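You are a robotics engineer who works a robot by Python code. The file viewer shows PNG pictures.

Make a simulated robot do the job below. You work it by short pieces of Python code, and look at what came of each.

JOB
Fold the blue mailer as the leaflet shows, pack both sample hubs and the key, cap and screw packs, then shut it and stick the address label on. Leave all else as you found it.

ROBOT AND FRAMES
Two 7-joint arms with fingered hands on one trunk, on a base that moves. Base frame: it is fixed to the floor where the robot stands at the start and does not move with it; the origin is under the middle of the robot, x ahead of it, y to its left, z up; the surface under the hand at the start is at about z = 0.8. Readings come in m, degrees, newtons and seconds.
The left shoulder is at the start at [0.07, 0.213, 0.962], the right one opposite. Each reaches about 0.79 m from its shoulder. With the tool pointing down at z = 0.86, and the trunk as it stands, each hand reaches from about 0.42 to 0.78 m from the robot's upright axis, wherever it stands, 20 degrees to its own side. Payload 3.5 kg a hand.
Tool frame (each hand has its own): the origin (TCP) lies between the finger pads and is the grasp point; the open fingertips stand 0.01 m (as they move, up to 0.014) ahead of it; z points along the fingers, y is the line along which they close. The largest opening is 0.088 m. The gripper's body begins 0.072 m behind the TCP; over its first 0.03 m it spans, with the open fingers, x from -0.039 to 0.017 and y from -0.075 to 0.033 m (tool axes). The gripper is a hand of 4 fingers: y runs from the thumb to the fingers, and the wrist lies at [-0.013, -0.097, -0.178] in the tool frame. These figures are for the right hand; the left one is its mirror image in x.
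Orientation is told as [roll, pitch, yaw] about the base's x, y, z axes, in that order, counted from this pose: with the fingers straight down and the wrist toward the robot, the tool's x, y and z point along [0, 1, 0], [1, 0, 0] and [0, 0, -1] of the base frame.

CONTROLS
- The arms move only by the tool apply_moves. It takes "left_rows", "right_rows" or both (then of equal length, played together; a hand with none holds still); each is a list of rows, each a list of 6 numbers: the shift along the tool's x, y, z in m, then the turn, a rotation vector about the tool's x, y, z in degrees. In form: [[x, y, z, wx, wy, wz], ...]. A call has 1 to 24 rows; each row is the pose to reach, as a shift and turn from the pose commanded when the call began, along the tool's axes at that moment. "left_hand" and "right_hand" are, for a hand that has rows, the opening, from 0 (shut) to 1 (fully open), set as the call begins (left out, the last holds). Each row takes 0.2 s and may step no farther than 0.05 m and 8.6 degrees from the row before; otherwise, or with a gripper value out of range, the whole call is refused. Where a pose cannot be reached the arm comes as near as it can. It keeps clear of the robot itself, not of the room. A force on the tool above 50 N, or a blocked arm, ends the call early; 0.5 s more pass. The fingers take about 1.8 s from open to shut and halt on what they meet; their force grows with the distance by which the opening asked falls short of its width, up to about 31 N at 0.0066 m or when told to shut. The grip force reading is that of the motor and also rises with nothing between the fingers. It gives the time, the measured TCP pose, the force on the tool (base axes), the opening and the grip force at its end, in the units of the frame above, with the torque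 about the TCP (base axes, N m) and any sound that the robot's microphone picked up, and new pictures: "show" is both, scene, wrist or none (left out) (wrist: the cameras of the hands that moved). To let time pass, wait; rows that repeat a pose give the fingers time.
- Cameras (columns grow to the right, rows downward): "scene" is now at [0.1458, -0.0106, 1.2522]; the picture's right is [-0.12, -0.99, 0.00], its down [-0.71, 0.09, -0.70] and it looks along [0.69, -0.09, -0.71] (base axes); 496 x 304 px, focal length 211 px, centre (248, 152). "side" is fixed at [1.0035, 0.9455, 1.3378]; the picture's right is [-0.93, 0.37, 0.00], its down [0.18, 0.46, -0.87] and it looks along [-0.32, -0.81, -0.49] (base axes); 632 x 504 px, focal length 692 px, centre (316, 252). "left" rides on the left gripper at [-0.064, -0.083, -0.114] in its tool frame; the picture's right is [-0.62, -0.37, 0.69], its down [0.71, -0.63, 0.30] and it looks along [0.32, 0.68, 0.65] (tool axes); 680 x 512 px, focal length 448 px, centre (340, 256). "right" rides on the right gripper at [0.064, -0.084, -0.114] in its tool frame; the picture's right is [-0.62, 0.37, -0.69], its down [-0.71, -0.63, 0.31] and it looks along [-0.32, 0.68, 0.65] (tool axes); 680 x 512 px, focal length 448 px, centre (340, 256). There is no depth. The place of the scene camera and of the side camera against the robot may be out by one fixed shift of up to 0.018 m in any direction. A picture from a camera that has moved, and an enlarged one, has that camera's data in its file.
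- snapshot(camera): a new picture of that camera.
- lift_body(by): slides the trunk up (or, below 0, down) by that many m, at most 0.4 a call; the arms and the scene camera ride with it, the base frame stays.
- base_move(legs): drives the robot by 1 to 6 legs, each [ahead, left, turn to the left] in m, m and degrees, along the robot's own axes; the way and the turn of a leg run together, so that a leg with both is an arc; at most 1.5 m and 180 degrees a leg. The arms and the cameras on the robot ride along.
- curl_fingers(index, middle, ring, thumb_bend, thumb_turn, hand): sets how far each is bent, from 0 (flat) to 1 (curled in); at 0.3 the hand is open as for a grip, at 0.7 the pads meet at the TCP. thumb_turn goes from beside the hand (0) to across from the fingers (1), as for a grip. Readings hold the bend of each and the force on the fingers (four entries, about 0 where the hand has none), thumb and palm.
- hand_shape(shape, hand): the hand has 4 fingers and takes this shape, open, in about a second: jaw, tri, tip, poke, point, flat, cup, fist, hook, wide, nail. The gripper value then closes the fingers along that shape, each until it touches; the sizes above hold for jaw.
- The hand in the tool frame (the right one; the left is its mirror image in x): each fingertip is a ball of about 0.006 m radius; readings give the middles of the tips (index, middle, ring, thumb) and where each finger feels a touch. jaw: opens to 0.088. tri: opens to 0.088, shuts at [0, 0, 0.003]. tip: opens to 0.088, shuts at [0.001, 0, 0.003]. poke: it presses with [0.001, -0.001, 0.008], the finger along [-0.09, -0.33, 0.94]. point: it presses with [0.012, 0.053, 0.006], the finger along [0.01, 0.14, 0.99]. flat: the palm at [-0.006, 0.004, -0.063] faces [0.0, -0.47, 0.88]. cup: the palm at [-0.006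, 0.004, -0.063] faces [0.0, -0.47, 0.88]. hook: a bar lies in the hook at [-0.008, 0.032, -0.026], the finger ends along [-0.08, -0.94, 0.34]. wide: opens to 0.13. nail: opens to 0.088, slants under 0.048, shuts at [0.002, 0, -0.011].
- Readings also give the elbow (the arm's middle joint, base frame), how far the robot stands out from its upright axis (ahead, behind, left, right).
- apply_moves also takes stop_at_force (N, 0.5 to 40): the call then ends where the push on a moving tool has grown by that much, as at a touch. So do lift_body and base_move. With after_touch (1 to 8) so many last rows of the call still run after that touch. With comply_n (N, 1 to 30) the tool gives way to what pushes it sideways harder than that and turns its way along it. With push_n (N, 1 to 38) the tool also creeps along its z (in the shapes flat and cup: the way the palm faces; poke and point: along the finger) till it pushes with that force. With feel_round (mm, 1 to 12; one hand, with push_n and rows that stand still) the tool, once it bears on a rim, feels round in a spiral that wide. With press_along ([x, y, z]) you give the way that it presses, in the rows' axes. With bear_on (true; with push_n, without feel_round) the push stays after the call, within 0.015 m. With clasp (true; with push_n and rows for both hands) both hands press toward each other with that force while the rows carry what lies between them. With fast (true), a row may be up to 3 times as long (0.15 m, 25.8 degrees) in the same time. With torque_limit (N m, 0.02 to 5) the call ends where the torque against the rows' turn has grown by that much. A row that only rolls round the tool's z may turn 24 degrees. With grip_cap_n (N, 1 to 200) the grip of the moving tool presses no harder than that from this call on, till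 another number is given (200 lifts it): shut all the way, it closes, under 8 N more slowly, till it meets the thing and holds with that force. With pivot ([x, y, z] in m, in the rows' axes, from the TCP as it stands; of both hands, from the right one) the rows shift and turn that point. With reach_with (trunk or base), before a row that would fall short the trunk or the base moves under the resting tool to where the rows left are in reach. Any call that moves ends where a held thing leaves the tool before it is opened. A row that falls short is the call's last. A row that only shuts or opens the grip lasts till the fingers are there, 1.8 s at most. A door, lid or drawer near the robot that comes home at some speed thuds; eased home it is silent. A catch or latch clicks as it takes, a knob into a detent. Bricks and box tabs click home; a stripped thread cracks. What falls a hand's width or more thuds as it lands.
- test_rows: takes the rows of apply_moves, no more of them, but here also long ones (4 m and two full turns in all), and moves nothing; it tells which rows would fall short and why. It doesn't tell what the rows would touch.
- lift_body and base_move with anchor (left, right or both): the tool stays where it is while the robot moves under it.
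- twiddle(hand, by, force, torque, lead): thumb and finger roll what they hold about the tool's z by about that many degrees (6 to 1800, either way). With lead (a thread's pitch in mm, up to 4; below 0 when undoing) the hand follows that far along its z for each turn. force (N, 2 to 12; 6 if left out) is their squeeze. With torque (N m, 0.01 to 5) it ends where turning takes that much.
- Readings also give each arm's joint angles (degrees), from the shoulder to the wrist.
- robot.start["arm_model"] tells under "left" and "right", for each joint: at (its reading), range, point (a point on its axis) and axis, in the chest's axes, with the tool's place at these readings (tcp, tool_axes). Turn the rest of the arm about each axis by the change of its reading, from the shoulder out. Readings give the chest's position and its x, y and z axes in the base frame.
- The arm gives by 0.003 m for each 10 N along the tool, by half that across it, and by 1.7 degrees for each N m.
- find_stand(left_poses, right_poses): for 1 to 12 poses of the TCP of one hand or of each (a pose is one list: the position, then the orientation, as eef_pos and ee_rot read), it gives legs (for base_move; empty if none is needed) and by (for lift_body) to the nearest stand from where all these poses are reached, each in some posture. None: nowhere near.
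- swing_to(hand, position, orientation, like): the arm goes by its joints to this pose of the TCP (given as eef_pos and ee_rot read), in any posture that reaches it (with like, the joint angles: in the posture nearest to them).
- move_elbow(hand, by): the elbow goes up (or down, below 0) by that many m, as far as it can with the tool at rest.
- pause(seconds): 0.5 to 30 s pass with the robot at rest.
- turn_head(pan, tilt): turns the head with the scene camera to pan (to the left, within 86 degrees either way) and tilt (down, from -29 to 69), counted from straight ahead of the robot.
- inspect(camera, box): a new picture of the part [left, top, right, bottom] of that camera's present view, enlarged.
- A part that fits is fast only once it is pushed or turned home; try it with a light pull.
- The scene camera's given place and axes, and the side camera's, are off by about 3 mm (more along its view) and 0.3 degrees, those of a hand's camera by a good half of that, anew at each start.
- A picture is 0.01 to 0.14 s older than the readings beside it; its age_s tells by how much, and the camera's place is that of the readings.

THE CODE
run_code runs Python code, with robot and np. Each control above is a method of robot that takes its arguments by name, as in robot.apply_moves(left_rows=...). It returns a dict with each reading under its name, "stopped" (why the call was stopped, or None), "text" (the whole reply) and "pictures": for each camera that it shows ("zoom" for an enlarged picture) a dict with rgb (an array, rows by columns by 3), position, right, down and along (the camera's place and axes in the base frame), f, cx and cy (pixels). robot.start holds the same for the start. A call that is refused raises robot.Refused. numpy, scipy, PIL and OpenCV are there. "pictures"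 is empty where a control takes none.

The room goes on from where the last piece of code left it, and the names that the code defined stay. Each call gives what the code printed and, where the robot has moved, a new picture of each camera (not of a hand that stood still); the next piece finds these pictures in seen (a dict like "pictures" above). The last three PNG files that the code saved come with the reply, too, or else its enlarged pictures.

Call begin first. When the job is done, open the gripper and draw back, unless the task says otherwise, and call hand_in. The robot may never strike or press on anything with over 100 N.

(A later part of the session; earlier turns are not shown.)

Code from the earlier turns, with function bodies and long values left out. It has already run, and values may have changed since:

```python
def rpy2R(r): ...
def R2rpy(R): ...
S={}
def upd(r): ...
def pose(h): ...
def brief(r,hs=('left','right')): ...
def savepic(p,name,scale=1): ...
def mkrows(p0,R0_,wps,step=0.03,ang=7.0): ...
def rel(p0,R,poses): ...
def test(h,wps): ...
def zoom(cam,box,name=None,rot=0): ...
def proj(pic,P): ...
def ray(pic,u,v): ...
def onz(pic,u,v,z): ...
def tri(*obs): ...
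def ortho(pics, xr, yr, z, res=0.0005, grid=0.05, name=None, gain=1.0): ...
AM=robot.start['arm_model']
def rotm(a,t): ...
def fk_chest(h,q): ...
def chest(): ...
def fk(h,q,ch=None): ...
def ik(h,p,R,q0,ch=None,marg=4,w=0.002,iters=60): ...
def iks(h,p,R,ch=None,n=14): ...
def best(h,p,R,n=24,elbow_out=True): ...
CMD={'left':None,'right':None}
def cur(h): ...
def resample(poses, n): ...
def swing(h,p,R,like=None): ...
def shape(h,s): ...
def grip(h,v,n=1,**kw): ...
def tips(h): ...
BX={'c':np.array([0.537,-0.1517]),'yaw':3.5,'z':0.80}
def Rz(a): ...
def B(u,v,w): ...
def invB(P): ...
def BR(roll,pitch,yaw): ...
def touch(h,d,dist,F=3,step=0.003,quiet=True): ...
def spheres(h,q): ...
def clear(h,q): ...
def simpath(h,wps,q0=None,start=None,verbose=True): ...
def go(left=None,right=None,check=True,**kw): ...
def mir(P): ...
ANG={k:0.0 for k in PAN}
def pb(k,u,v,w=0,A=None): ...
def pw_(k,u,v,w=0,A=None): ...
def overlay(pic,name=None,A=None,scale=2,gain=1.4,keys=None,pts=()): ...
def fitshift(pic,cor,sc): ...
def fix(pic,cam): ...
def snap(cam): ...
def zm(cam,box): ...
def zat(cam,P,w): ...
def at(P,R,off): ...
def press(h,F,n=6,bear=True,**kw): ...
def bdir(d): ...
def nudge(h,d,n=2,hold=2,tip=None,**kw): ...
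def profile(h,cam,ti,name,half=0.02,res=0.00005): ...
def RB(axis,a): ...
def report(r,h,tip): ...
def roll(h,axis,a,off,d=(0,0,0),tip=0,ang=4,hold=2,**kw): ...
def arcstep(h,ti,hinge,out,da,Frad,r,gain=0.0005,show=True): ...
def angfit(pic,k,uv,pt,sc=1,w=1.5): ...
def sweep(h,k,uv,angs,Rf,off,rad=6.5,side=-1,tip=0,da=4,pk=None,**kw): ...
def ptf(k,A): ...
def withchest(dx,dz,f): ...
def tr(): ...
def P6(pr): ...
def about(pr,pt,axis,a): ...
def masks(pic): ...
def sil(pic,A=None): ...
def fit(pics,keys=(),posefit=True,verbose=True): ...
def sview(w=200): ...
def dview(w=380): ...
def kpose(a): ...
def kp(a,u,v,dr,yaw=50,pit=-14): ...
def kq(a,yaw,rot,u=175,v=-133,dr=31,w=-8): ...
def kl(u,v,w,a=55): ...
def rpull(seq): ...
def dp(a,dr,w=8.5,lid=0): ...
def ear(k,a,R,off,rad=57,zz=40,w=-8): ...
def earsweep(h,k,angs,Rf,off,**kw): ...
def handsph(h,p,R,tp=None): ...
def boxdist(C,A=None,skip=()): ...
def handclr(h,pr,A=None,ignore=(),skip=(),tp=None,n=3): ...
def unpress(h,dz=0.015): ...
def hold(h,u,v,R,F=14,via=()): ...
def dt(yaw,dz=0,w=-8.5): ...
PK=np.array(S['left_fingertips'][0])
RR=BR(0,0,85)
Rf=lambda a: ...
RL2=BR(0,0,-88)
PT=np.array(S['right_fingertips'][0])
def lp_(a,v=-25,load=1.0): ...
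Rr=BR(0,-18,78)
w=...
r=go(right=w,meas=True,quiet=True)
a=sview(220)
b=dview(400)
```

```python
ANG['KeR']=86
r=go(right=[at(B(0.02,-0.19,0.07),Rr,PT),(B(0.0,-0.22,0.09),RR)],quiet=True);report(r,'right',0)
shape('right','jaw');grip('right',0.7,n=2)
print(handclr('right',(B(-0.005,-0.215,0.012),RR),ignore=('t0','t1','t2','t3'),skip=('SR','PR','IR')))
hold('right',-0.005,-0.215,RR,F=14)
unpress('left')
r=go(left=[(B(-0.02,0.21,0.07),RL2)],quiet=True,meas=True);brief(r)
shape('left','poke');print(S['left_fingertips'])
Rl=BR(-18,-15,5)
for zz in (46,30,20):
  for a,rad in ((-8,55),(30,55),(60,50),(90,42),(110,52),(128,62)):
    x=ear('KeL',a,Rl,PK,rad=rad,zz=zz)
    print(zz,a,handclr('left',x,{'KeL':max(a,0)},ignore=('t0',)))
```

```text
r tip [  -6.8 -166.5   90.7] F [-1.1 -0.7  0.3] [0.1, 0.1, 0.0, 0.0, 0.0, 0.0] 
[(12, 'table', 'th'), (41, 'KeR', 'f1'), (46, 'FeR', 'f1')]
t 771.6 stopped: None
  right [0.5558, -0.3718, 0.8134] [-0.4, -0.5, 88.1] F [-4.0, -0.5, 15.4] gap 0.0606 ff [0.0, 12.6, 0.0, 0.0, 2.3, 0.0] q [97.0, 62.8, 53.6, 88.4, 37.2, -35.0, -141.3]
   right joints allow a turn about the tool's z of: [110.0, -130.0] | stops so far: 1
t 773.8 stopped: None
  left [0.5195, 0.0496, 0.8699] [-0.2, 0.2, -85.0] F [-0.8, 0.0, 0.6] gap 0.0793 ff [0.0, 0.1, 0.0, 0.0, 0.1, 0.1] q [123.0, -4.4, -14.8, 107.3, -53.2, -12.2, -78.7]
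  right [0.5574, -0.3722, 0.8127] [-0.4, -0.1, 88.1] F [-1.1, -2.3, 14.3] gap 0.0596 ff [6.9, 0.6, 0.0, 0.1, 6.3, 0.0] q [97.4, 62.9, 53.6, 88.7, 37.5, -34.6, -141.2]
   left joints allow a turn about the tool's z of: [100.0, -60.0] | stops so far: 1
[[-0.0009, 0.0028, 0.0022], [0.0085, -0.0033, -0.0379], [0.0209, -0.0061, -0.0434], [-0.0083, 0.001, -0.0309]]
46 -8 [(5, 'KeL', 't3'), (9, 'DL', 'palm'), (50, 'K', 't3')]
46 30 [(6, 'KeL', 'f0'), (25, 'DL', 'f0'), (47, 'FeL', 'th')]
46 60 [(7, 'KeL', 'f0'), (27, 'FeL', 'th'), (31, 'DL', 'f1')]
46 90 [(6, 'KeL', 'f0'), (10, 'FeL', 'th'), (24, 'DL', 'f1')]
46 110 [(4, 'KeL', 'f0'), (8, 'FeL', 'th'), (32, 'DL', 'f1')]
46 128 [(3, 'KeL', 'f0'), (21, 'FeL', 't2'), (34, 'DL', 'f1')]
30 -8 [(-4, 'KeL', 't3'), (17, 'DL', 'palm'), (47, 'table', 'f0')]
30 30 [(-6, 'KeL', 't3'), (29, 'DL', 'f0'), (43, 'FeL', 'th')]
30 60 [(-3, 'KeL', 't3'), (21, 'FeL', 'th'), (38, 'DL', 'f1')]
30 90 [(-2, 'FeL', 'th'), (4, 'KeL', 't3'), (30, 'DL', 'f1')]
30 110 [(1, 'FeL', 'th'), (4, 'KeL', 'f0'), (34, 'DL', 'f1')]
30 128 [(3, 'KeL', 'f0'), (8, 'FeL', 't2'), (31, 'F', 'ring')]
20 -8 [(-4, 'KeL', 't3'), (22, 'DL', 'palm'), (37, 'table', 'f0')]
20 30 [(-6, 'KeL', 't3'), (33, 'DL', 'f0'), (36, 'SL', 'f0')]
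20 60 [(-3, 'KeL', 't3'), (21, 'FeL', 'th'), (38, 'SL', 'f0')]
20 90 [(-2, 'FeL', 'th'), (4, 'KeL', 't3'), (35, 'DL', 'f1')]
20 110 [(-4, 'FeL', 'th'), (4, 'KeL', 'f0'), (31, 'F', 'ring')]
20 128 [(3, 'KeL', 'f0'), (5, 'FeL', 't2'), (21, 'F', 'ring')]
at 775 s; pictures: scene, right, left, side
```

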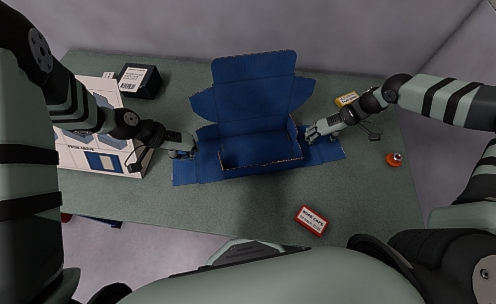

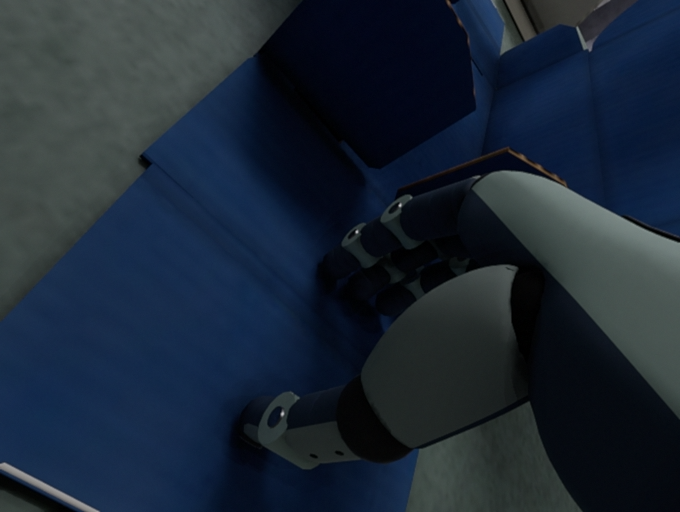

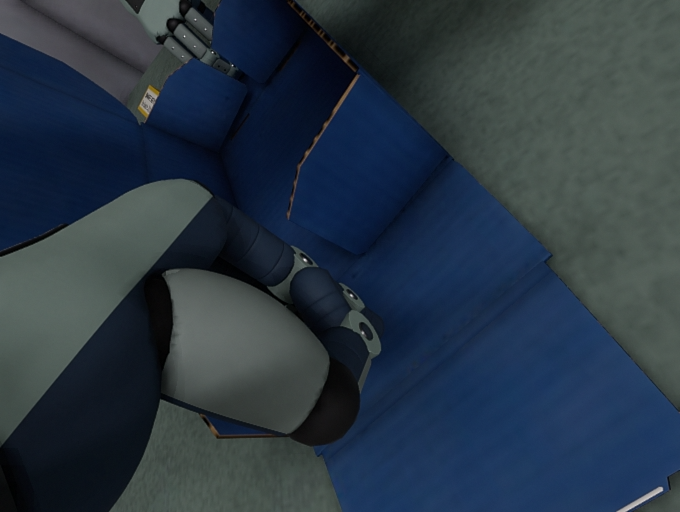

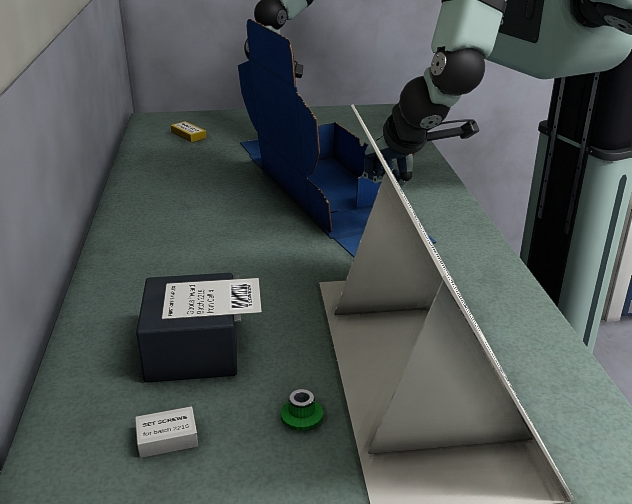

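```python
PK=np.array(S['left_fingertips'][0])
for Rx in (BR(0,-20,-80),BR(0,-10,-85),BR(0,-25,-90),BR(0,-15,-60)):
  print(np.round(R2rpy(Rx)))
  w=[]
  for a,rad in ((50,48),(70,45),(90,42),(110,52),(128,62)):
    x=ear('KeL',a,Rx,PK,rad=rad,zz=18);w.append(x)
    print('  ',a,handclr('left',x,{'KeL':max(a,0)},ignore=('t0',)))
  simpath('left',w)
w=[at(B(0.03,0.209,0.10),Rl,PK),at(B(0.06,0.209,0.055),Rl,PK),at(B(0.105,0.207,0.05),Rl,PK),ear('KeL',-8,Rl,PK,rad=60,zz=46)]
simpath('left',w)
for x in w: print(handclr('left',x))
```

```text
[ -0. -20. -77.]
   50 [(-5, 'KeL', 'f0'), (10, 'DL', 'f2'), (29, 'K', 'f2')]
   70 [(-7, 'KeL', 'f1'), (13, 'DL', 'f2'), (20, 'K', 'f2')]
   90 [(-7, 'KeL', 'f1'), (14, 'K', 'f2'), (15, 'DL', 'f2')]
   110 [(-7, 'KeL', 'f2'), (17, 'FeL', 't3'), (24, 'DL', 'f2')]
   128 [(-4, 'KeL', 'f1'), (11, 'FeL', 'th'), (26, 'K', 'f2')]
left sim err 0.000 jointmargin 22 {'rwall': 0.664, 'bwall': 0.402, 'leaf': -0.002, 'table': 0.067} [104.  -0.   1.  89. -55.   0. -73.]
[ -0. -10. -82.]
   50 [(-8, 'KeL', 'f0'), (2, 'DL', 'palm'), (19, 'K', 'f2')]
   70 [(-8, 'KeL', 'f0'), (10, 'DL', 'palm'), (13, 'K', 'f2')]
   90 [(-6, 'KeL', 'f0'), (13, 'DL', 'palm'), (13, 'K', 'f2')]
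   110 [(-6, 'KeL', 'f1'), (19, 'FeL', 'th'), (23, 'DL', 'palm')]
   128 [(-6, 'KeL', 'f1'), (14, 'FeL', 'th'), (26, 'DL', 'palm')]
left sim err 0.000 jointmargin 16 {'rwall': 0.656, 'bwall': 0.395, 'leaf': 0.007, 'table': 0.07} [108.  -7.  -1.  88. -49.  -5. -67.]
[  0. -25. -87.]
   50 [(-3, 'KeL', 'f1'), (11, 'DL', 'f2'), (29, 'K', 'f2')]
   70 [(-6, 'KeL', 'f1'), (11, 'DL', 'f2'), (21, 'K', 'f2')]
   90 [(-8, 'KeL', 'f1'), (12, 'DL', 'palm'), (15, 'K', 'f2')]
   110 [(-8, 'KeL', 'f1'), (19, 'FeL', 't3'), (21, 'DL', 'palm')]
   128 [(-7, 'KeL', 'f1'), (17, 'FeL', 'th'), (21, 'DL', 'palm')]
left sim err 0.000 jointmargin 18 {'rwall': 0.667, 'bwall': 0.4, 'leaf': -0.028, 'table': 0.064} [ 97.   3.   3.  78. -61. -13. -74.]
[  0. -15. -57.]
   50 [(-7, 'KeL', 'f0'), (13, 'DL', 'f2'), (27, 'K', 'f1')]
   70 [(-6, 'KeL', 'f0'), (15, 'DL', 'f2'), (23, 'K', 'f2')]
   90 [(-8, 'KeL', 'f1'), (15, 'DL', 'f2'), (15, 'K', 'f2')]
   110 [(-7, 'KeL', 'f2'), (6, 'FeL', 'th'), (22, 'K', 'f2')]
   128 [(-7, 'FeL', 'th'), (-4, 'KeL', 'f2'), (25, 'K', 'f2')]
left sim err 0.000 jointmargin 18 {'rwall': 0.659, 'bwall': 0.407, 'leaf': 0.043, 'table': 0.068} [111.  -5.   3. 104. -43.  22. -61.]
left sim err 0.000 jointmargin 13 {'rwall': 0.688, 'bwall': 0.383, 'leaf': 0.063, 'table': 0.086} [117.  -6.  10. 110.   2.  48.  16.]
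[(61, 'KeL', 't0'), (62, 'DL', 'f1'), (91, 'FeL', 't0')]
[(22, 'KeL', 't0'), (46, 'IL', 't0'), (46, 'PL', 't0')]
[(21, 'KeL', 't0'), (43, 'DL', 'f0'), (44, 'table', 't0')]
[(5, 'KeL', 't3'), (13, 'DL', 'palm'), (42, 'table', 't0')]
at 775 s; pictures: none, as the robot has not moved
```

```python
TPL=[[-0.012,0.0531,-0.0004],[0.0081,-0.0057,-0.0478],[0.0208,-0.0077,-0.0517],[-0.0145,0.0305,-0.0355]];PTL=np.array(TPL[0])
for Rx in (BR(0,-5,-60),BR(0,-10,-50),BR(0,0,-70),BR(-10,-10,-45),BR(10,-10,-60)):
  print(np.round(R2rpy(Rx)))
  w=[]
  for a,rad in ((60,48),(90,42),(110,52),(128,62)):
    x=ear('KeL',a,Rx,PTL,rad=rad,zz=18);w.append(x)
    print('  ',a,handclr('left',x,{'KeL':max(a,0)},ignore=('t0',),tp=TPL))
  simpath('left',w)
```

```text
[  0.  -5. -57.]
   60 [(2, 'KeL', 'f0'), (35, 'SL', 'f0'), (38, 'table', 'f0')]
   90 [(5, 'KeL', 'f0'), (29, 'FeL', 't3'), (33, 'DL', 'f2')]
   110 [(6, 'KeL', 'f0'), (12, 'FeL', 't3'), (36, 'DL', 'f2')]
   128 [(0, 'FeL', 'th'), (6, 'KeL', 'f0'), (36, 'base', 'f0')]
left sim err 0.000 jointmargin 16 {'rwall': 0.694, 'bwall': 0.428, 'leaf': 0.043, 'table': 0.064} [115.  -7.  -2. 108. -40.  17. -57.]
[  0. -10. -47.]
   60 [(2, 'KeL', 'f0'), (34, 'SL', 'f0'), (37, 'table', 'f0')]
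   90 [(6, 'KeL', 'f0'), (24, 'FeL', 't3'), (35, 'SL', 'f0')]
   110 [(6, 'FeL', 't3'), (7, 'KeL', 'f0'), (36, 'SL', 'f0')]
   128 [(-7, 'FeL', 'th'), (8, 'KeL', 'f0'), (36, 'base', 'f0')]
left sim err 0.000 jointmargin 18 {'rwall': 0.685, 'bwall': 0.441, 'leaf': 0.058, 'table': 0.059} [113.  -5.   1. 114. -39.  31. -57.]
[  0.   0. -67.]
   60 [(2, 'KeL', 'f0'), (28, 'DL', 'palm'), (35, 'SL', 'f0')]
   90 [(3, 'KeL', 'f0'), (19, 'DL', 'f2'), (32, 'FeL', 't3')]
   110 [(4, 'KeL', 'f0'), (16, 'FeL', 't3'), (25, 'DL', 'f2')]
   128 [(4, 'KeL', 'f0'), (9, 'FeL', 'th'), (27, 'DL', 'f2')]
left sim err 0.000 jointmargin 13 {'rwall': 0.693, 'bwall': 0.414, 'leaf': 0.031, 'table': 0.068} [116. -10.  -4. 101. -40.   4. -58.]
[-10. -10. -42.]
   60 [(5, 'KeL', 'f0'), (34, 'SL', 'f0'), (37, 'table', 'f0')]
   90 [(8, 'KeL', 'f0'), (28, 'FeL', 't3'), (34, 'SL', 'f0')]
   110 [(8, 'KeL', 'f0'), (10, 'FeL', 't3'), (35, 'SL', 'f0')]
   128 [(-7, 'FeL', 'th'), (8, 'KeL', 'f0'), (35, 'base', 'f0')]
left sim err 0.000 jointmargin 21 {'rwall': 0.691, 'bwall': 0.439, 'leaf': 0.047, 'table': 0.054} [111.  -1.   1. 111. -42.  25. -52.]
[ 10. -10. -57.]
   60 [(0, 'KeL', 'f0'), (34, 'SL', 'f0'), (37, 'table', 'f0')]
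   90 [(4, 'KeL', 'f0'), (23, 'FeL', 't3'), (35, 'SL', 'f0')]
   110 [(5, 'FeL', 't3'), (7, 'KeL', 'f0'), (35, 'base', 'f0')]
   128 [(-7, 'FeL', 'th'), (8, 'KeL', 'f0'), (36, 'base', 'f0')]
left sim err 0.000 jointmargin 16 {'rwall': 0.688, 'bwall': 0.441, 'leaf': 0.059, 'table': 0.062} [113.  -7.  -1. 113. -41.  33. -68.]
at 775 s; pictures: none, as the robot has not moved
```

```python
w=[at(B(0.03,0.209,0.10),Rl,PK),at(B(0.06,0.209,0.055),Rl,PK),at(B(0.105,0.207,0.05),Rl,PK),ear('KeL',-8,Rl,PK,rad=60,zz=46)]
r=go(left=w,meas=True,quiet=True,step=0.02);report(r,'left',0)
earsweep('left','KeL',[(-8,30),(30,65),(65,98),(98,55)],lambda a:Rl,PK,rad=60,zz=46)
a=sview(220);b=dview(400)
ANG['KeL']=65
fit([a,b],['K','lid','KeL'])
overlay(a,'a.png',scale=1.5);overlay(b,'b.png',scale=1.5)
```

```text
l tip [ 95.6 176.7  47.1] F [-0.3 -0.5  0.7] [0.1, 0.0, 0.0, 0.0, 0.3, 0.0] 
30 l tip [ 56.4 174.9  52.5] F [ 0.1 -0.1 -0.2] [0.4, 0.0, 0.1, 0.1, 0.1, 0.1] 
65 l tip [ 29.1 152.9  52.6] F [ 1.   1.  -0.1] [0.6, 0.0, 0.1, 0.1, 0.0, 0.1] 
98 l tip [ 18.8 119.9  52.6] F [0.5 0.9 0.4] [0.7, 0.0, 0.1, 0.0, 0.0, 0.0] 
55 l tip [ 35.7 158.6  51.7] F [-0.5 -0.1 -0.3] [0.0, 0.0, 0.1, 0.0, 0.0, 0.1] 
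fit c [ 0.55   -0.1578] yaw 2.91 {'K': 85.9, 'lid': -0.1, 'KeL': 57.2} cost 4137
at 787 s; pictures: scene, left, side, a.png, b.png
```

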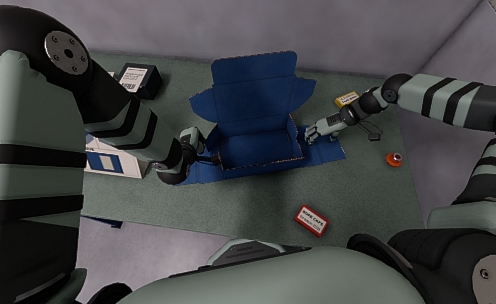

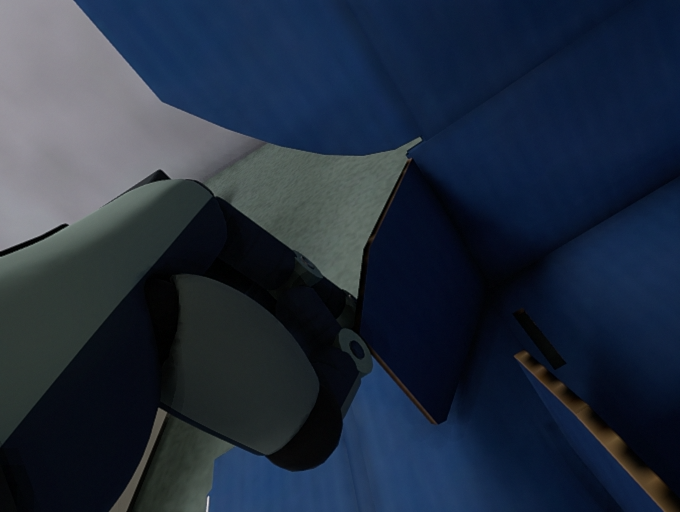

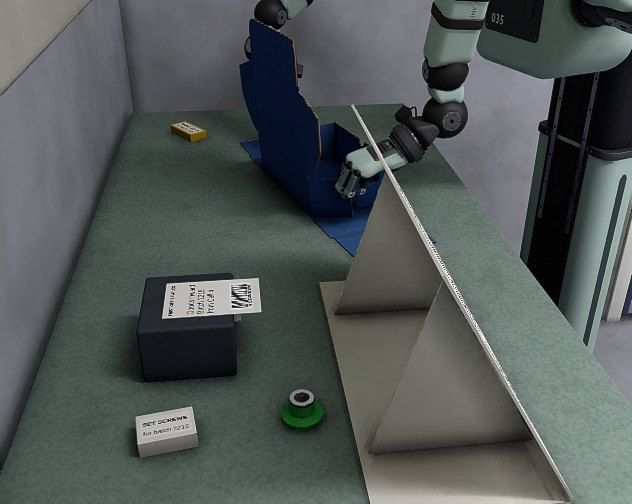

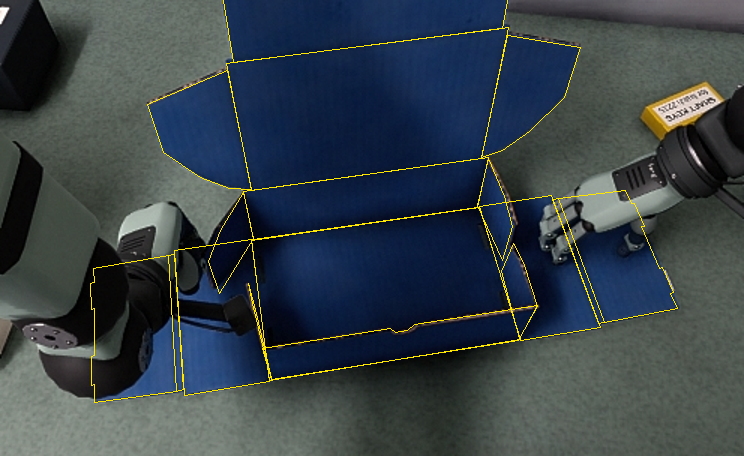

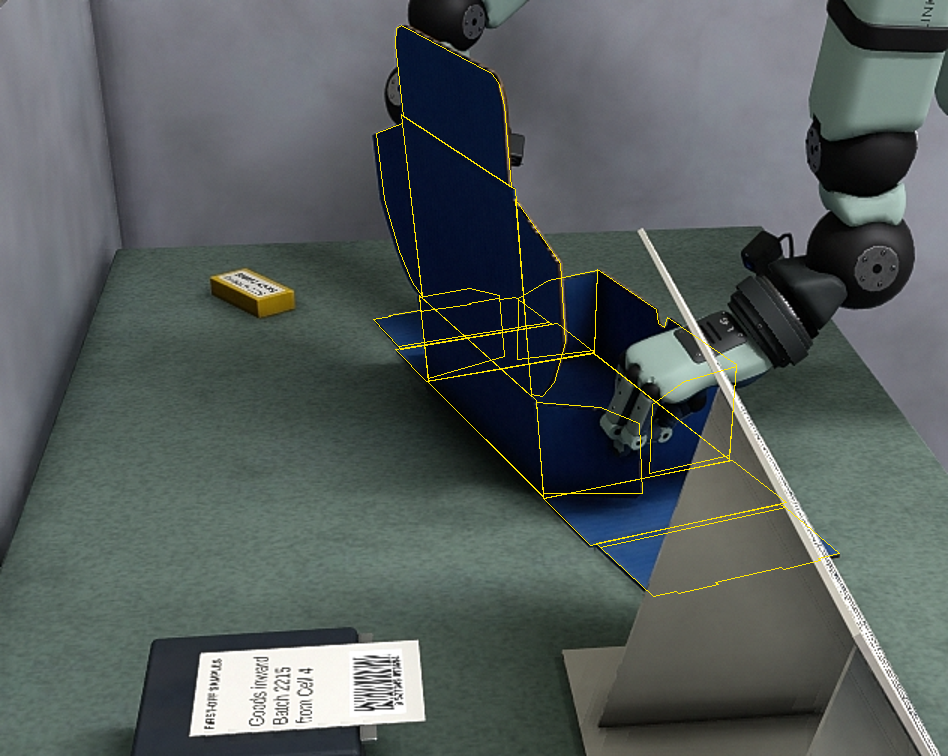

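```python
BX['c']=np.array([0.5506,-0.1590]);BX['yaw']=3.05;ANG['lid']=-0.5
Rl2=BR(0,-4,-62)
r=go(left=[at(B(0.02,0.18,0.075),Rl,PK),at(B(0.0,0.18,0.125),Rl,PK),(B(-0.02,0.19,0.125),Rl2)],quiet=True);report(r,'left',0)
shape('left','point');print(S['left_fingertips'],S['left_bend'])
```

```text
l tip [-22.4 192.  122.7] F [-0.3  0.3  0.5] [0.0, 0.1, 0.0, 0.0, 0.1, 0.0] 
[[-0.0123, 0.0538, 0.0007], [0.0082, -0.0064, -0.0455], [0.0207, -0.0093, -0.0507], [-0.0162, 0.027, -0.0223]] [0.28, 0.98, 0.98, 0.99, 0.6]
at 791 s; pictures: scene, left, side
```

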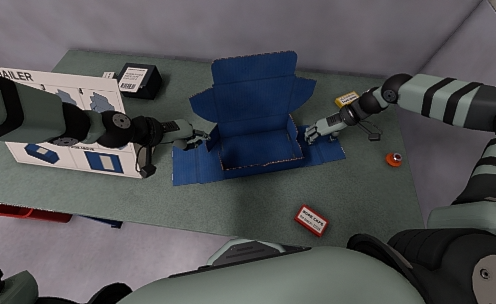

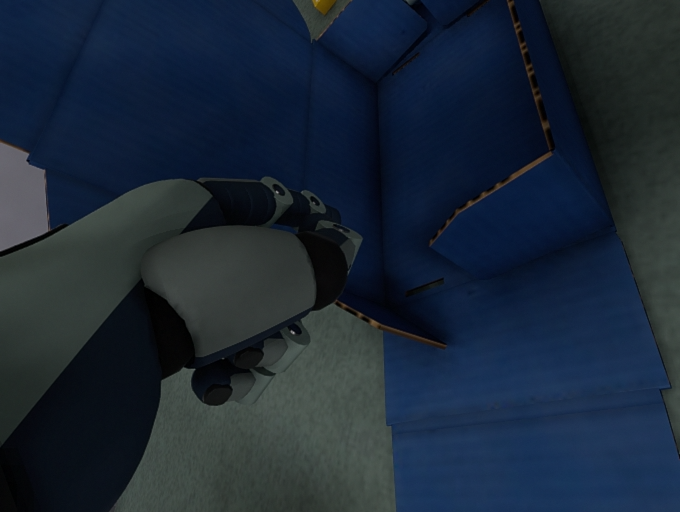

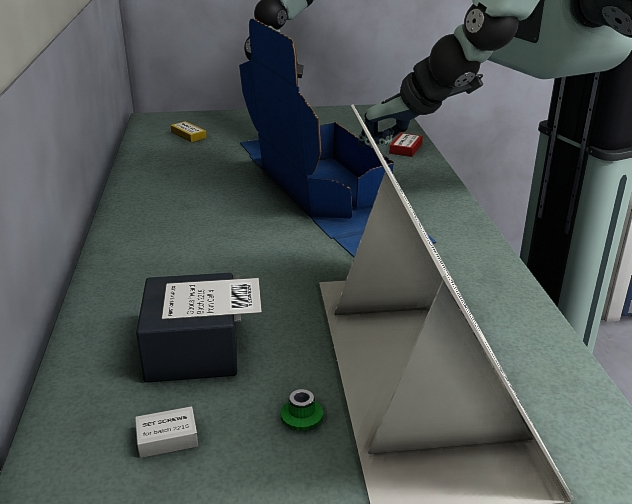

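```python
r=upd(robot.pause(seconds=0.5));print(S['left_fingertips'])
PTL=np.array(S['left_fingertips'][0])
w=[at(B(0.02,0.168,0.11),Rl2,PTL),at(B(0.028,0.166,0.022),Rl2,PTL)]
for x in w+[ear('KeL',a,Rl2,PTL,rad=rad,zz=18) for a,rad in((60,48),(90,42),(110,52),(126,60))]: print(handclr('left',x,ignore=('t0',),skip=('KeL',)),handclr('left',x,n=1))
r=go(left=w,quiet=True,step=0.02);report(r,'left',0)
Rl3=BR(0,-2,-66)
def seg(h,k,pts,R,off,zz=18):
    w=[]
    for (a0,r0),(a1,r1) in zip(pts[:-1],pts[1:]):
        n=int(abs(a1-a0)/7)+2
        w+=[ear(k,a,R,off,rad=rr,zz=zz) for a,rr in zip(np.linspace(a0,a1,n)[1:],np.linspace(r0,r1,n)[1:])]
    r=go(**{h:w},step=0.012,hold=2,quiet=True);print(pts[-1],end=' ');report(r,h,0)
seg('left','KeL',[(50,52),(70,46),(92,42)],Rl2,PTL)
seg('left','KeL',[(92,42),(110,51),(127,61)],Rl3,PTL)
seg('left','KeL',[(127,61),(100,58),(66,54)],Rl3,PTL)
a=sview(220);b=dview(400)
ANG['KeL']=86
fit([a,b],['K','KeL'],posefit=False)
overlay(a,'a.png',scale=1.5);overlay(b,'b.png',scale=1.5)
```

```text
[[-0.0112, 0.0534, -0.0001], [0.0076, -0.0054, -0.0482], [0.0204, -0.0079, -0.0534], [-0.0156, 0.0257, -0.0217]]
[(60, 'DL', 'f2'), (79, 'FeL', 'f0'), (86, 'lid', 'f0')] [(38, 'KeL', 't0')]
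[(22, 'IL', 'th'), (22, 'PL', 'th'), (24, 'SL', 'th')] [(4, 'KeL', 't0')]
[(23, 'PL', 'th'), (23, 'SL', 'th'), (25, 'IL', 'th')] [(-2, 'KeL', 't0')]
[(24, 'SL', 'th'), (27, 'table', 'th'), (28, 'FeL', 't3')] [(-1, 'KeL', 't3')]
[(9, 'FeL', 't3'), (24, 'SL', 'th'), (27, 'table', 'th')] [(-6, 'KeL', 'f1')]
[(0, 'FeL', 'th'), (24, 'SL', 'th'), (27, 'base', 'th')] [(-4, 'KeL', 'f2')]
l tip [ 28.  168.6  23.2] F [-0.4 -0.1  0.7] [0.0, 0.0, 0.0, 0.1, 0.1, 0.0] 
(92, 42) l tip [ 35.6 129.4  24.9] F [-0.2  0.7 -0.1] [0.8, 0.0, 0.1, 0.0, 0.1, 0.1] 
(127, 61) l tip [24.6 92.3 25. ] F [-0.2  0.6  0.1] [0.9, 0.0, 0.1, 0.1, 0.0, 0.1] 
(66, 54) l tip [ 31.1 151.1  25.5] F [ 0.2 -0.1 -0.2] [0.0, 0.1, 0.0, 0.1, 0.0, 0.1] 
fit c [ 0.5506 -0.159 ] yaw 3.05 {'K': 85.1, 'KeL': 87.2} cost 2938
at 800 s; pictures: scene, left, side, a.png, b.png
```

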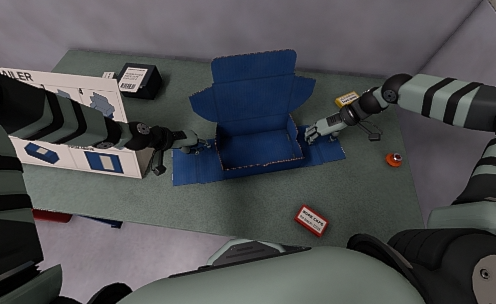

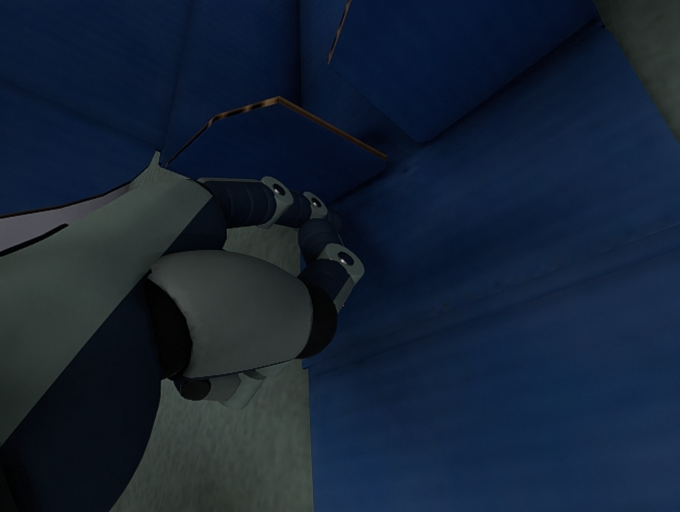

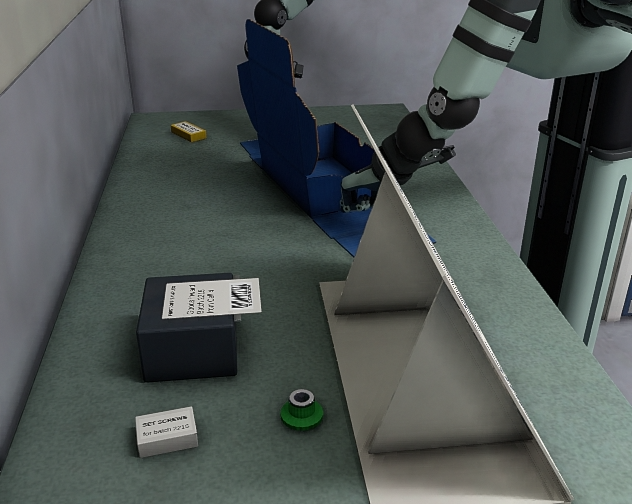

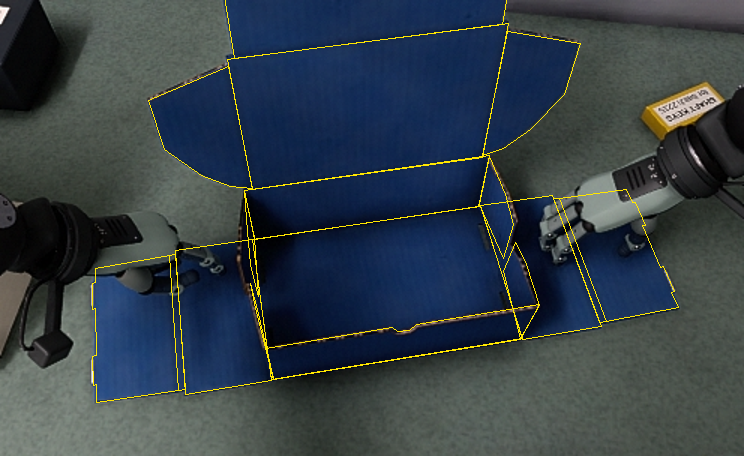

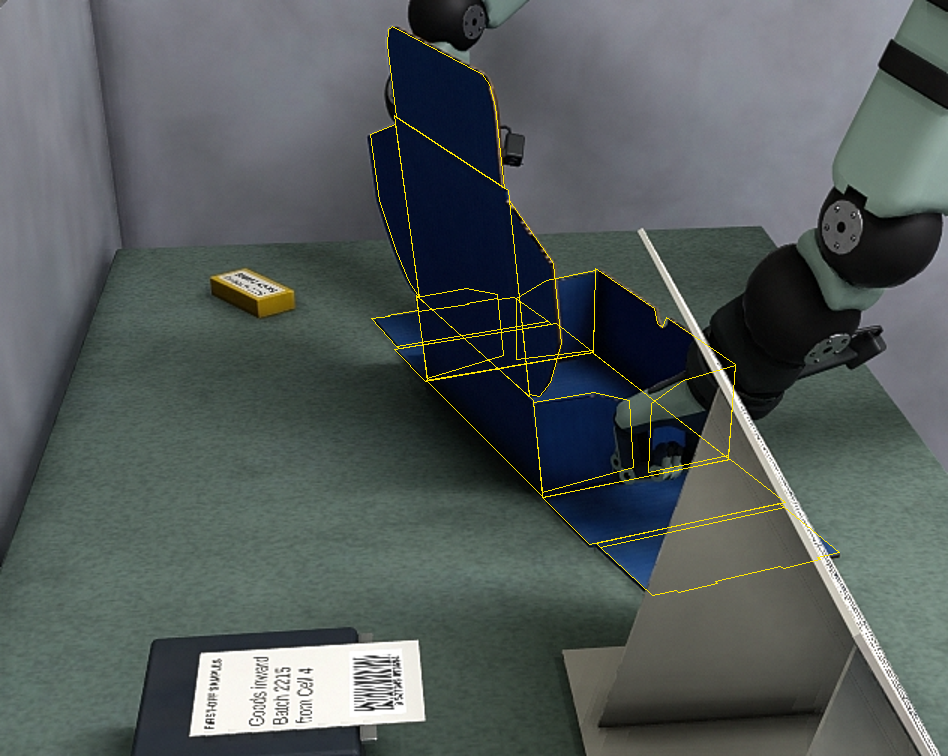

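```python
l=snap('left')
im=[overlay(l,None,A={'KeL':a,'FeL':f},scale=1.3,gain=2.2,keys=['KeL','FeL','base','K','F']) for a,f in((80,82),(86,87))]
im[0].save('a.png');im[1].save('b.png')
z=zat('scene',B(0,0.12,0.04),70);overlay(z,'c.png',scale=1.5,gain=2,A={'KeL':82,'FeL':84})
```

```text
at 800 s; pictures: a.png, b.png, c.png
```

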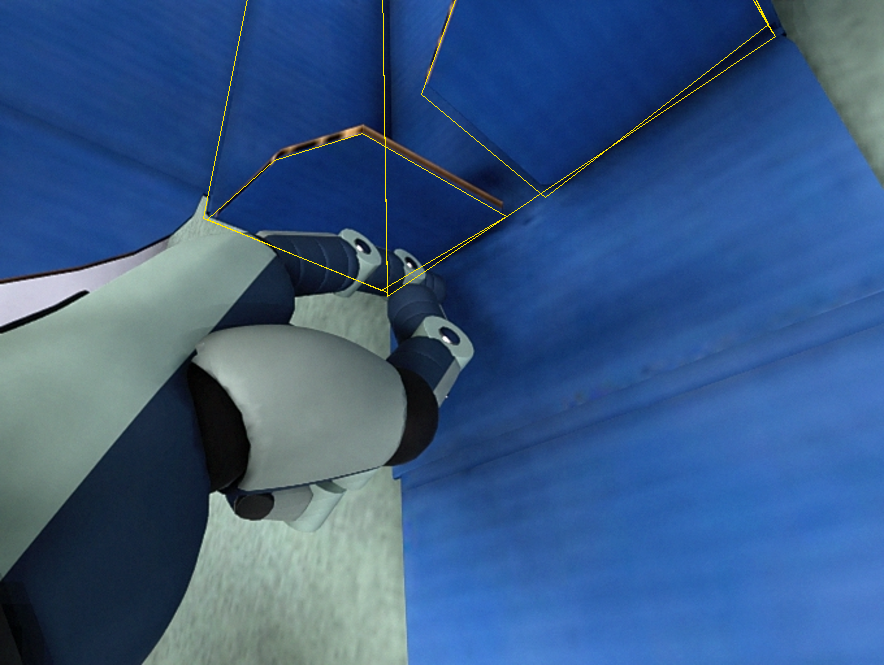

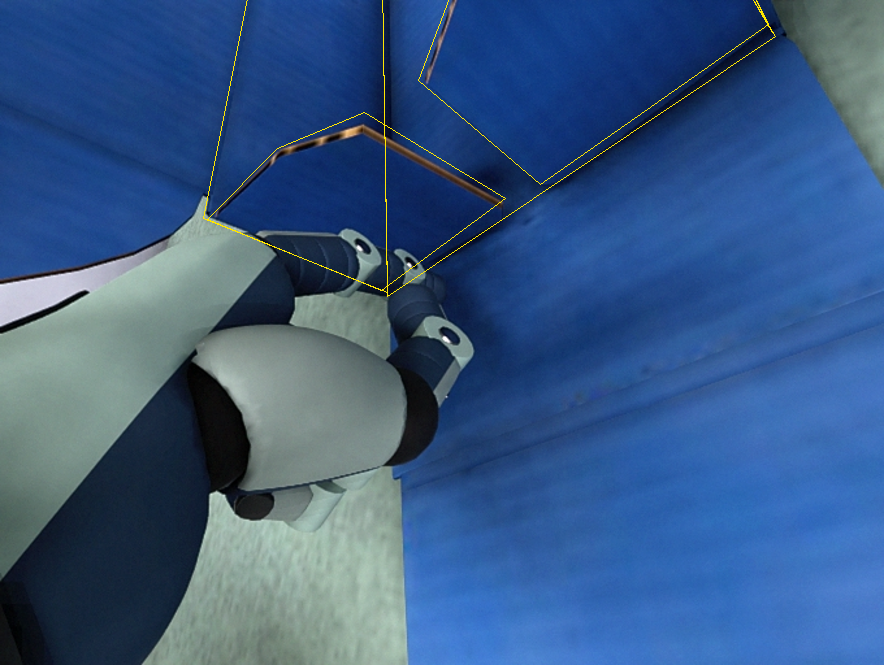

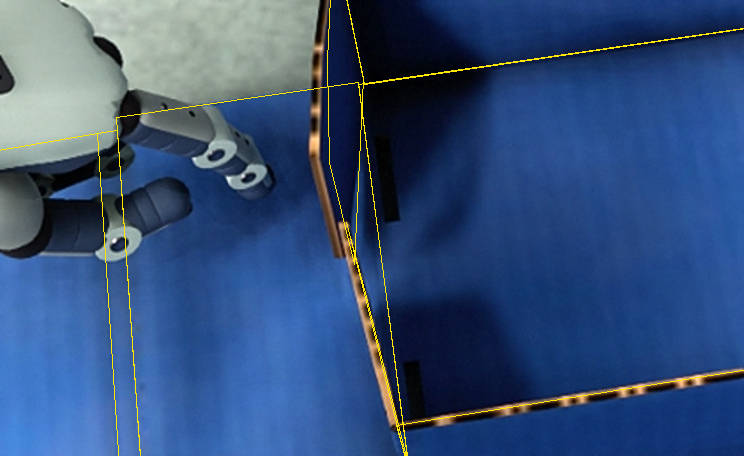

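```python
ANG['KeL']=80;ANG['FeL']=83
for a,rad in ((110,51),(127,58),(136,63)):
    x=ear('KeL',a,Rl3,PTL,rad=rad,zz=18);print('K',a,handclr('left',x,{'KeL':a},ignore=('t0',)))
for Rx in (BR(0,-4,-80),BR(0,-4,-90),BR(0,-4,-100),BR(10,-4,-90)):
  print(np.round(R2rpy(Rx)))
  w=[]
  for a,rad in ((70,48),(92,42),(110,51),(127,58),(136,63)):
    x=ear('FeL',a,Rx,PTL,rad=rad,zz=18);w.append(x)
    print('  ',a,handclr('left',x,{'FeL':a,'KeL':88},ignore=('t0',)))
  simpath('left',w)
```

```text
K 110 [(5, 'KeL', 'f0'), (13, 'FeL', 't3'), (27, 'SL', 'th')]
K 127 [(3, 'FeL', 'th'), (6, 'KeL', 'f0'), (27, 'SL', 'th')]
K 136 [(3, 'FeL', 'th'), (6, 'KeL', 'f0'), (27, 'SL', 'th')]
[  0.  -4. -77.]
   70 [(5, 'FeL', 'f0'), (21, 'SL', 'th'), (22, 'PL', 'th')]
   92 [(5, 'FeL', 'f0'), (21, 'SL', 'th'), (24, 'table', 'th')]
   110 [(5, 'FeL', 'f0'), (21, 'KeL', 'f2'), (21, 'SL', 'th')]
   127 [(4, 'FeL', 'f0'), (5, 'KeL', 'f2'), (21, 'SL', 'th')]
   136 [(2, 'KeL', 'f2'), (3, 'FeL', 'f0'), (21, 'SL', 'th')]
left sim err 0.000 jointmargin 31 {'rwall': 0.675, 'bwall': 0.454, 'leaf': 0.054, 'table': 0.063} [113.   8.  12. 107. -26.  -1. -81.]
[  0.  -4. -87.]
   70 [(5, 'FeL', 'f0'), (21, 'SL', 'th'), (22, 'PL', 'th')]
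   92 [(6, 'FeL', 'f0'), (21, 'SL', 'th'), (24, 'table', 'th')]
   110 [(5, 'FeL', 'f0'), (15, 'KeL', 'f2'), (21, 'SL', 'th')]
   127 [(-4, 'KeL', 'f2'), (4, 'FeL', 'f0'), (21, 'SL', 'th')]
   136 [(-2, 'KeL', 'f2'), (4, 'FeL', 'f0'), (21, 'SL', 'th')]
left sim err 0.000 jointmargin 29 {'rwall': 0.675, 'bwall': 0.441, 'leaf': 0.045, 'table': 0.063} [112.   6.  12. 100. -29. -12. -86.]
[  0.  -4. -97.]
   70 [(5, 'FeL', 'f0'), (21, 'SL', 'th'), (22, 'PL', 'th')]
   92 [(6, 'FeL', 'f0'), (21, 'SL', 'th'), (24, 'table', 'th')]
   110 [(6, 'FeL', 'f0'), (8, 'KeL', 'f2'), (21, 'SL', 'th')]
   127 [(-8, 'KeL', 'f2'), (5, 'FeL', 'f0'), (21, 'SL', 'th')]
   136 [(-6, 'KeL', 'f2'), (4, 'FeL', 'f0'), (21, 'SL', 'th')]
left sim err 0.000 jointmargin 28 {'rwall': 0.674, 'bwall': 0.432, 'leaf': 0.035, 'table': 0.063} [110.   5.  11.  92. -31. -22. -89.]
[ 10.  -4. -87.]
   70 [(6, 'FeL', 'f0'), (20, 'SL', 'th'), (21, 'PL', 'th')]
   92 [(5, 'FeL', 'f0'), (20, 'SL', 'th'), (23, 'table', 'th')]
   110 [(4, 'FeL', 'f0'), (17, 'KeL', 'f2'), (21, 'SL', 'th')]
   127 [(2, 'FeL', 'f0'), (2, 'KeL', 'f2'), (21, 'SL', 'th')]
   136 [(1, 'FeL', 'f0'), (4, 'KeL', 'f2'), (21, 'SL', 'th')]
left sim err 0.000 jointmargin 29 {'rwall': 0.671, 'bwall': 0.444, 'leaf': 0.05, 'table': 0.066} [114.   6.  11. 108. -29.   1. -94.]
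at 800 s; pictures: none, as the robot has not moved
```

```python
Rl4=BR(0,-4,-74)
# front ear first
r=go(left=[at(B(0.0,0.155,0.024),Rl4,PTL),ear('FeL',68,Rl4,PTL,rad=50,zz=18)],quiet=True,step=0.015)
seg('left','FeL',[(68,50),(92,42),(110,51),(131,62)],Rl4,PTL)
seg('left','FeL',[(131,62),(100,58),(68,54)],Rl4,PTL)
Rl3=BR(0,-2,-69)
r=go(left=[at(B(0.0,0.155,0.024),Rl3,PTL),ear('KeL',66,Rl3,PTL,rad=50,zz=18)],quiet=True,step=0.015)
seg('left','KeL',[(66,50),(92,42),(110,51),(136,63)],Rl3,PTL)
seg('left','KeL',[(136,63),(100,58),(62,54)],Rl3,PTL)
a=sview(220);b=dview(400)
fit([a,b],['K'],posefit=False)
ANG['KeL']=88;ANG['FeL']=88
overlay(snap('left'),'a.png',scale=1.3,gain=2.2,keys=['KeL','FeL','base','K','F'])
z=zat('scene',B(0,0.12,0.04),70);overlay(z,'b.png',scale=1.5,gain=2)
z=zat('scene',B(0,-0.12,0.04),70);overlay(z,'c.png',scale=1.5,gain=2)
```

```text
(131, 62) l tip [-23.6  88.3  22.9] F [0.3 0.8 0.1] [0.6, 0.1, 0.0, 0.1, 0.1, 0.0] 
(68, 54) l tip [-31.  148.2  22.1] F [-0.1 -0.4 -0.1] [0.1, 0.0, 0.0, 0.0, 0.0, 0.1] 
(136, 63) l tip [26.7 80.6 28.1] F [-0.4  0.6  0.2] [0.8, 0.0, 0.0, 0.1, 0.1, 0.0] 
(62, 54) l tip [ 36.5 154.2  26. ] F [ 0.1 -0.2  0.3] [0.0, 0.1, 0.0, 0.1, 0.1, 0.1] 
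fit c [ 0.5506 -0.159 ] yaw 3.05 {'K': 83.4} cost 2872
at 815 s; pictures: scene, left, side, a.png, b.png, c.png
```

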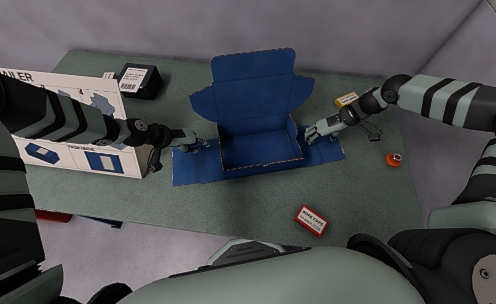

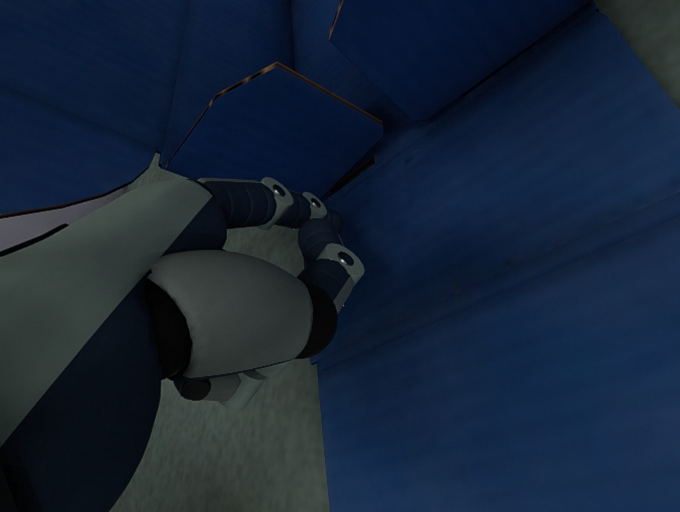

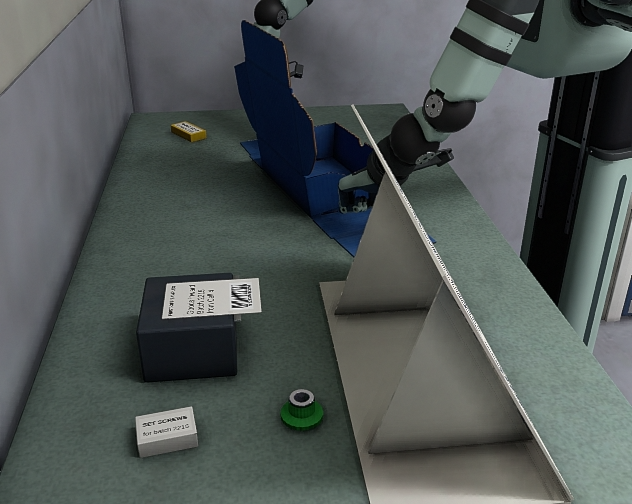

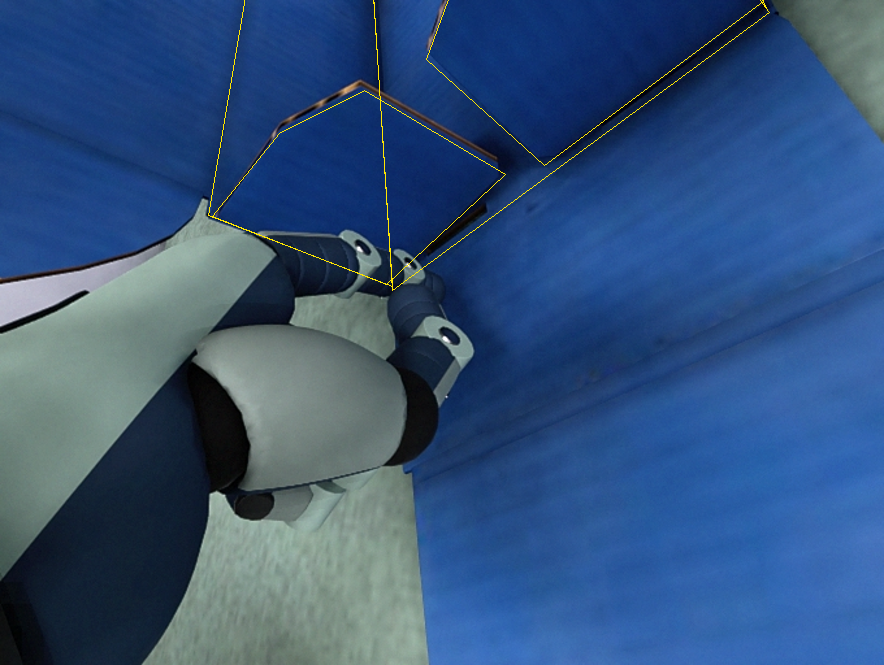

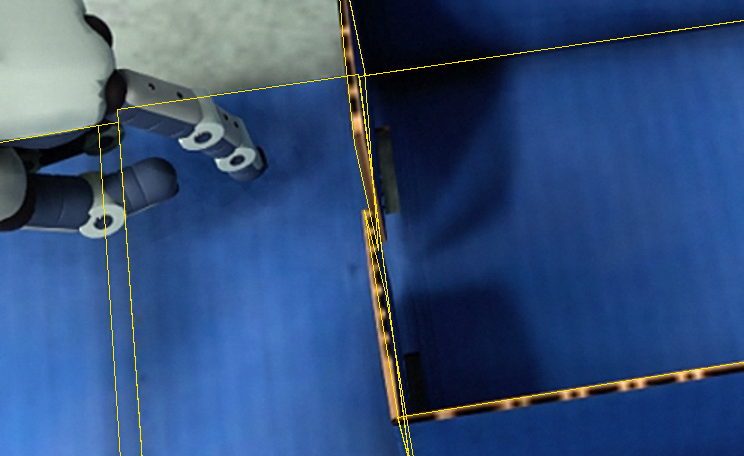

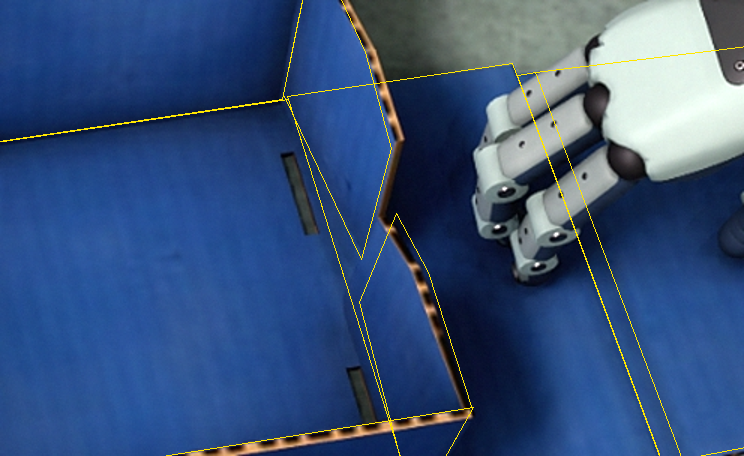

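```python
ANG.update(KeL=91,FeL=88,KeR=83,FeR=92)
print(AM['right']['range'])
def endA(side,Sa,phi):
    return {'S'+side:Sa,'P'+side:phi/2,'I'+side:phi/2}
def rollpose(side,phi,r,zt,Sa=90,yaw=90,u=-0.008,gapT=0.5):
    """thumb on outer wall at height zt, fingers on inner panel at radius r; returns pose, opening, pitch"""
    sg=-1 if side=='R' else 1;A=endA(side,Sa,phi)
    T=pb('S'+side,0,sg*(120+zt),-(1.5+6.5+gapT),A);Fg=pb('I'+side,0,sg*(205+r),-(1.5+6),A)
    d=Fg-T;D=np.linalg.norm(d);p=-np.degrees(np.arctan2(d[2],-sg*d[1]))
    R=BR(0,p,-sg*yaw);M=(T+Fg)/2;M[0]=u
    return (B(*M)-R@np.array([0,0,0.003]),R),(D-0.0125)/0.088,p
def jawtips(h,o):
    sx=1 if h=='right' else -1;y=0.006+0.044*o
    return [[0.005*sx,y,0.003],[-0.009*sx,y,0.004],[-0.023*sx,y,0.001],[0,-y-0.0005,0.002]]
ROLL=[(50,48,55),(65,52,58),(80,54,60),(95,54,60),(110,54,58),(125,52,52),(140,50,46),(155,48,40),(168,46,36),(178,45,34)]
w=[]
for phi,r_,zt in ROLL:
    x,o,p=rollpose('R',phi,r_,zt);w.append(x)
    s=iks('right',*x,n=8)
    print(phi,'open %.2f pitch %.0f'%(o,p),np.round(invB(x[0]),3),handclr('right',x,endA('R',90,phi),tp=jawtips('right',o),ignore=('t0','t1','t2','t3')),[(round(m),round(clear('right',q)['rwall'],2)) for m,q,e in s[:3]])
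simpath('right',w[::-1])
```

```text
[[-66.0, 170.0], [-23.0, 147.0], [-147.0, 147.0], [2.0, 144.0], [-84.0, 84.0], [-115.0, 115.0], [-172.0, 172.0]]
50 open 0.77 pitch -57 [-0.008 -0.111  0.093] [(13, 'SR', 'th'), (17, 'FeR', 'th'), (17, 'KeR', 'th')] [(5, np.float64(0.15))]
65 open 0.77 pitch -45 [-0.008 -0.104  0.091] [(13, 'SR', 'th'), (17, 'FeR', 'th'), (17, 'KeR', 'th')] [(51, np.float64(0.12)), (50, np.float64(0.12))]
80 open 0.74 pitch -32 [-0.008 -0.099  0.086] [(12, 'SR', 'th'), (17, 'FeR', 'th'), (17, 'KeR', 'th')] [(53, np.float64(0.14)), (48, np.float64(0.15)), (45, np.float64(0.1))]
95 open 0.70 pitch -21 [-0.008 -0.096  0.079] [(11, 'SR', 'th'), (16, 'FeR', 'th'), (17, 'KeR', 'th')] [(36, np.float64(0.11)), (4, np.float64(0.23)), (4, np.float64(0.23))]
110 open 0.66 pitch -12 [-0.008 -0.096  0.071] [(10, 'SR', 'th'), (15, 'FeR', 'th'), (16, 'KeR', 'th')] [(41, np.float64(0.12)), (21, np.float64(0.12)), (6, np.float64(0.26))]
125 open 0.58 pitch -6 [-0.008 -0.099  0.062] [(10, 'SR', 'th'), (14, 'FeR', 'th'), (16, 'IR', 'f0')] []
140 open 0.49 pitch -2 [-0.008 -0.103  0.053] [(10, 'SR', 'th'), (14, 'FeR', 'th'), (14, 'IR', 'f0')] [(42, np.float64(0.18)), (10, np.float64(0.29))]
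155 open 0.37 pitch -0 [-0.008 -0.108  0.046] [(10, 'SR', 'th'), (12, 'IR', 'f0'), (14, 'FeR', 'th')] [(29, np.float64(0.13)), (12, np.float64(0.29))]
168 open 0.25 pitch -0 [-0.008 -0.113  0.042] [(9, 'IR', 'f0'), (10, 'SR', 'th'), (13, 'PR', 'th')] [(43, np.float64(0.25)), (40, np.float64(0.14))]
178 open 0.17 pitch 0 [-0.008 -0.116  0.04 ] [(6, 'IR', 'f0'), (10, 'SR', 'th'), (11, 'PR', 'f0')] [(43, np.float64(0.16)), (43, np.float64(0.18)), (41, np.float64(0.14))]
right sim err 0.000 jointmargin 33 {'rwall': 0.102, 'bwall': 0.302, 'leaf': 0.417, 'table': 0.065} [  54.   61.   91.   77.  -12.  -76. -114.]
at 815 s; pictures: none, as the robot has not moved
```

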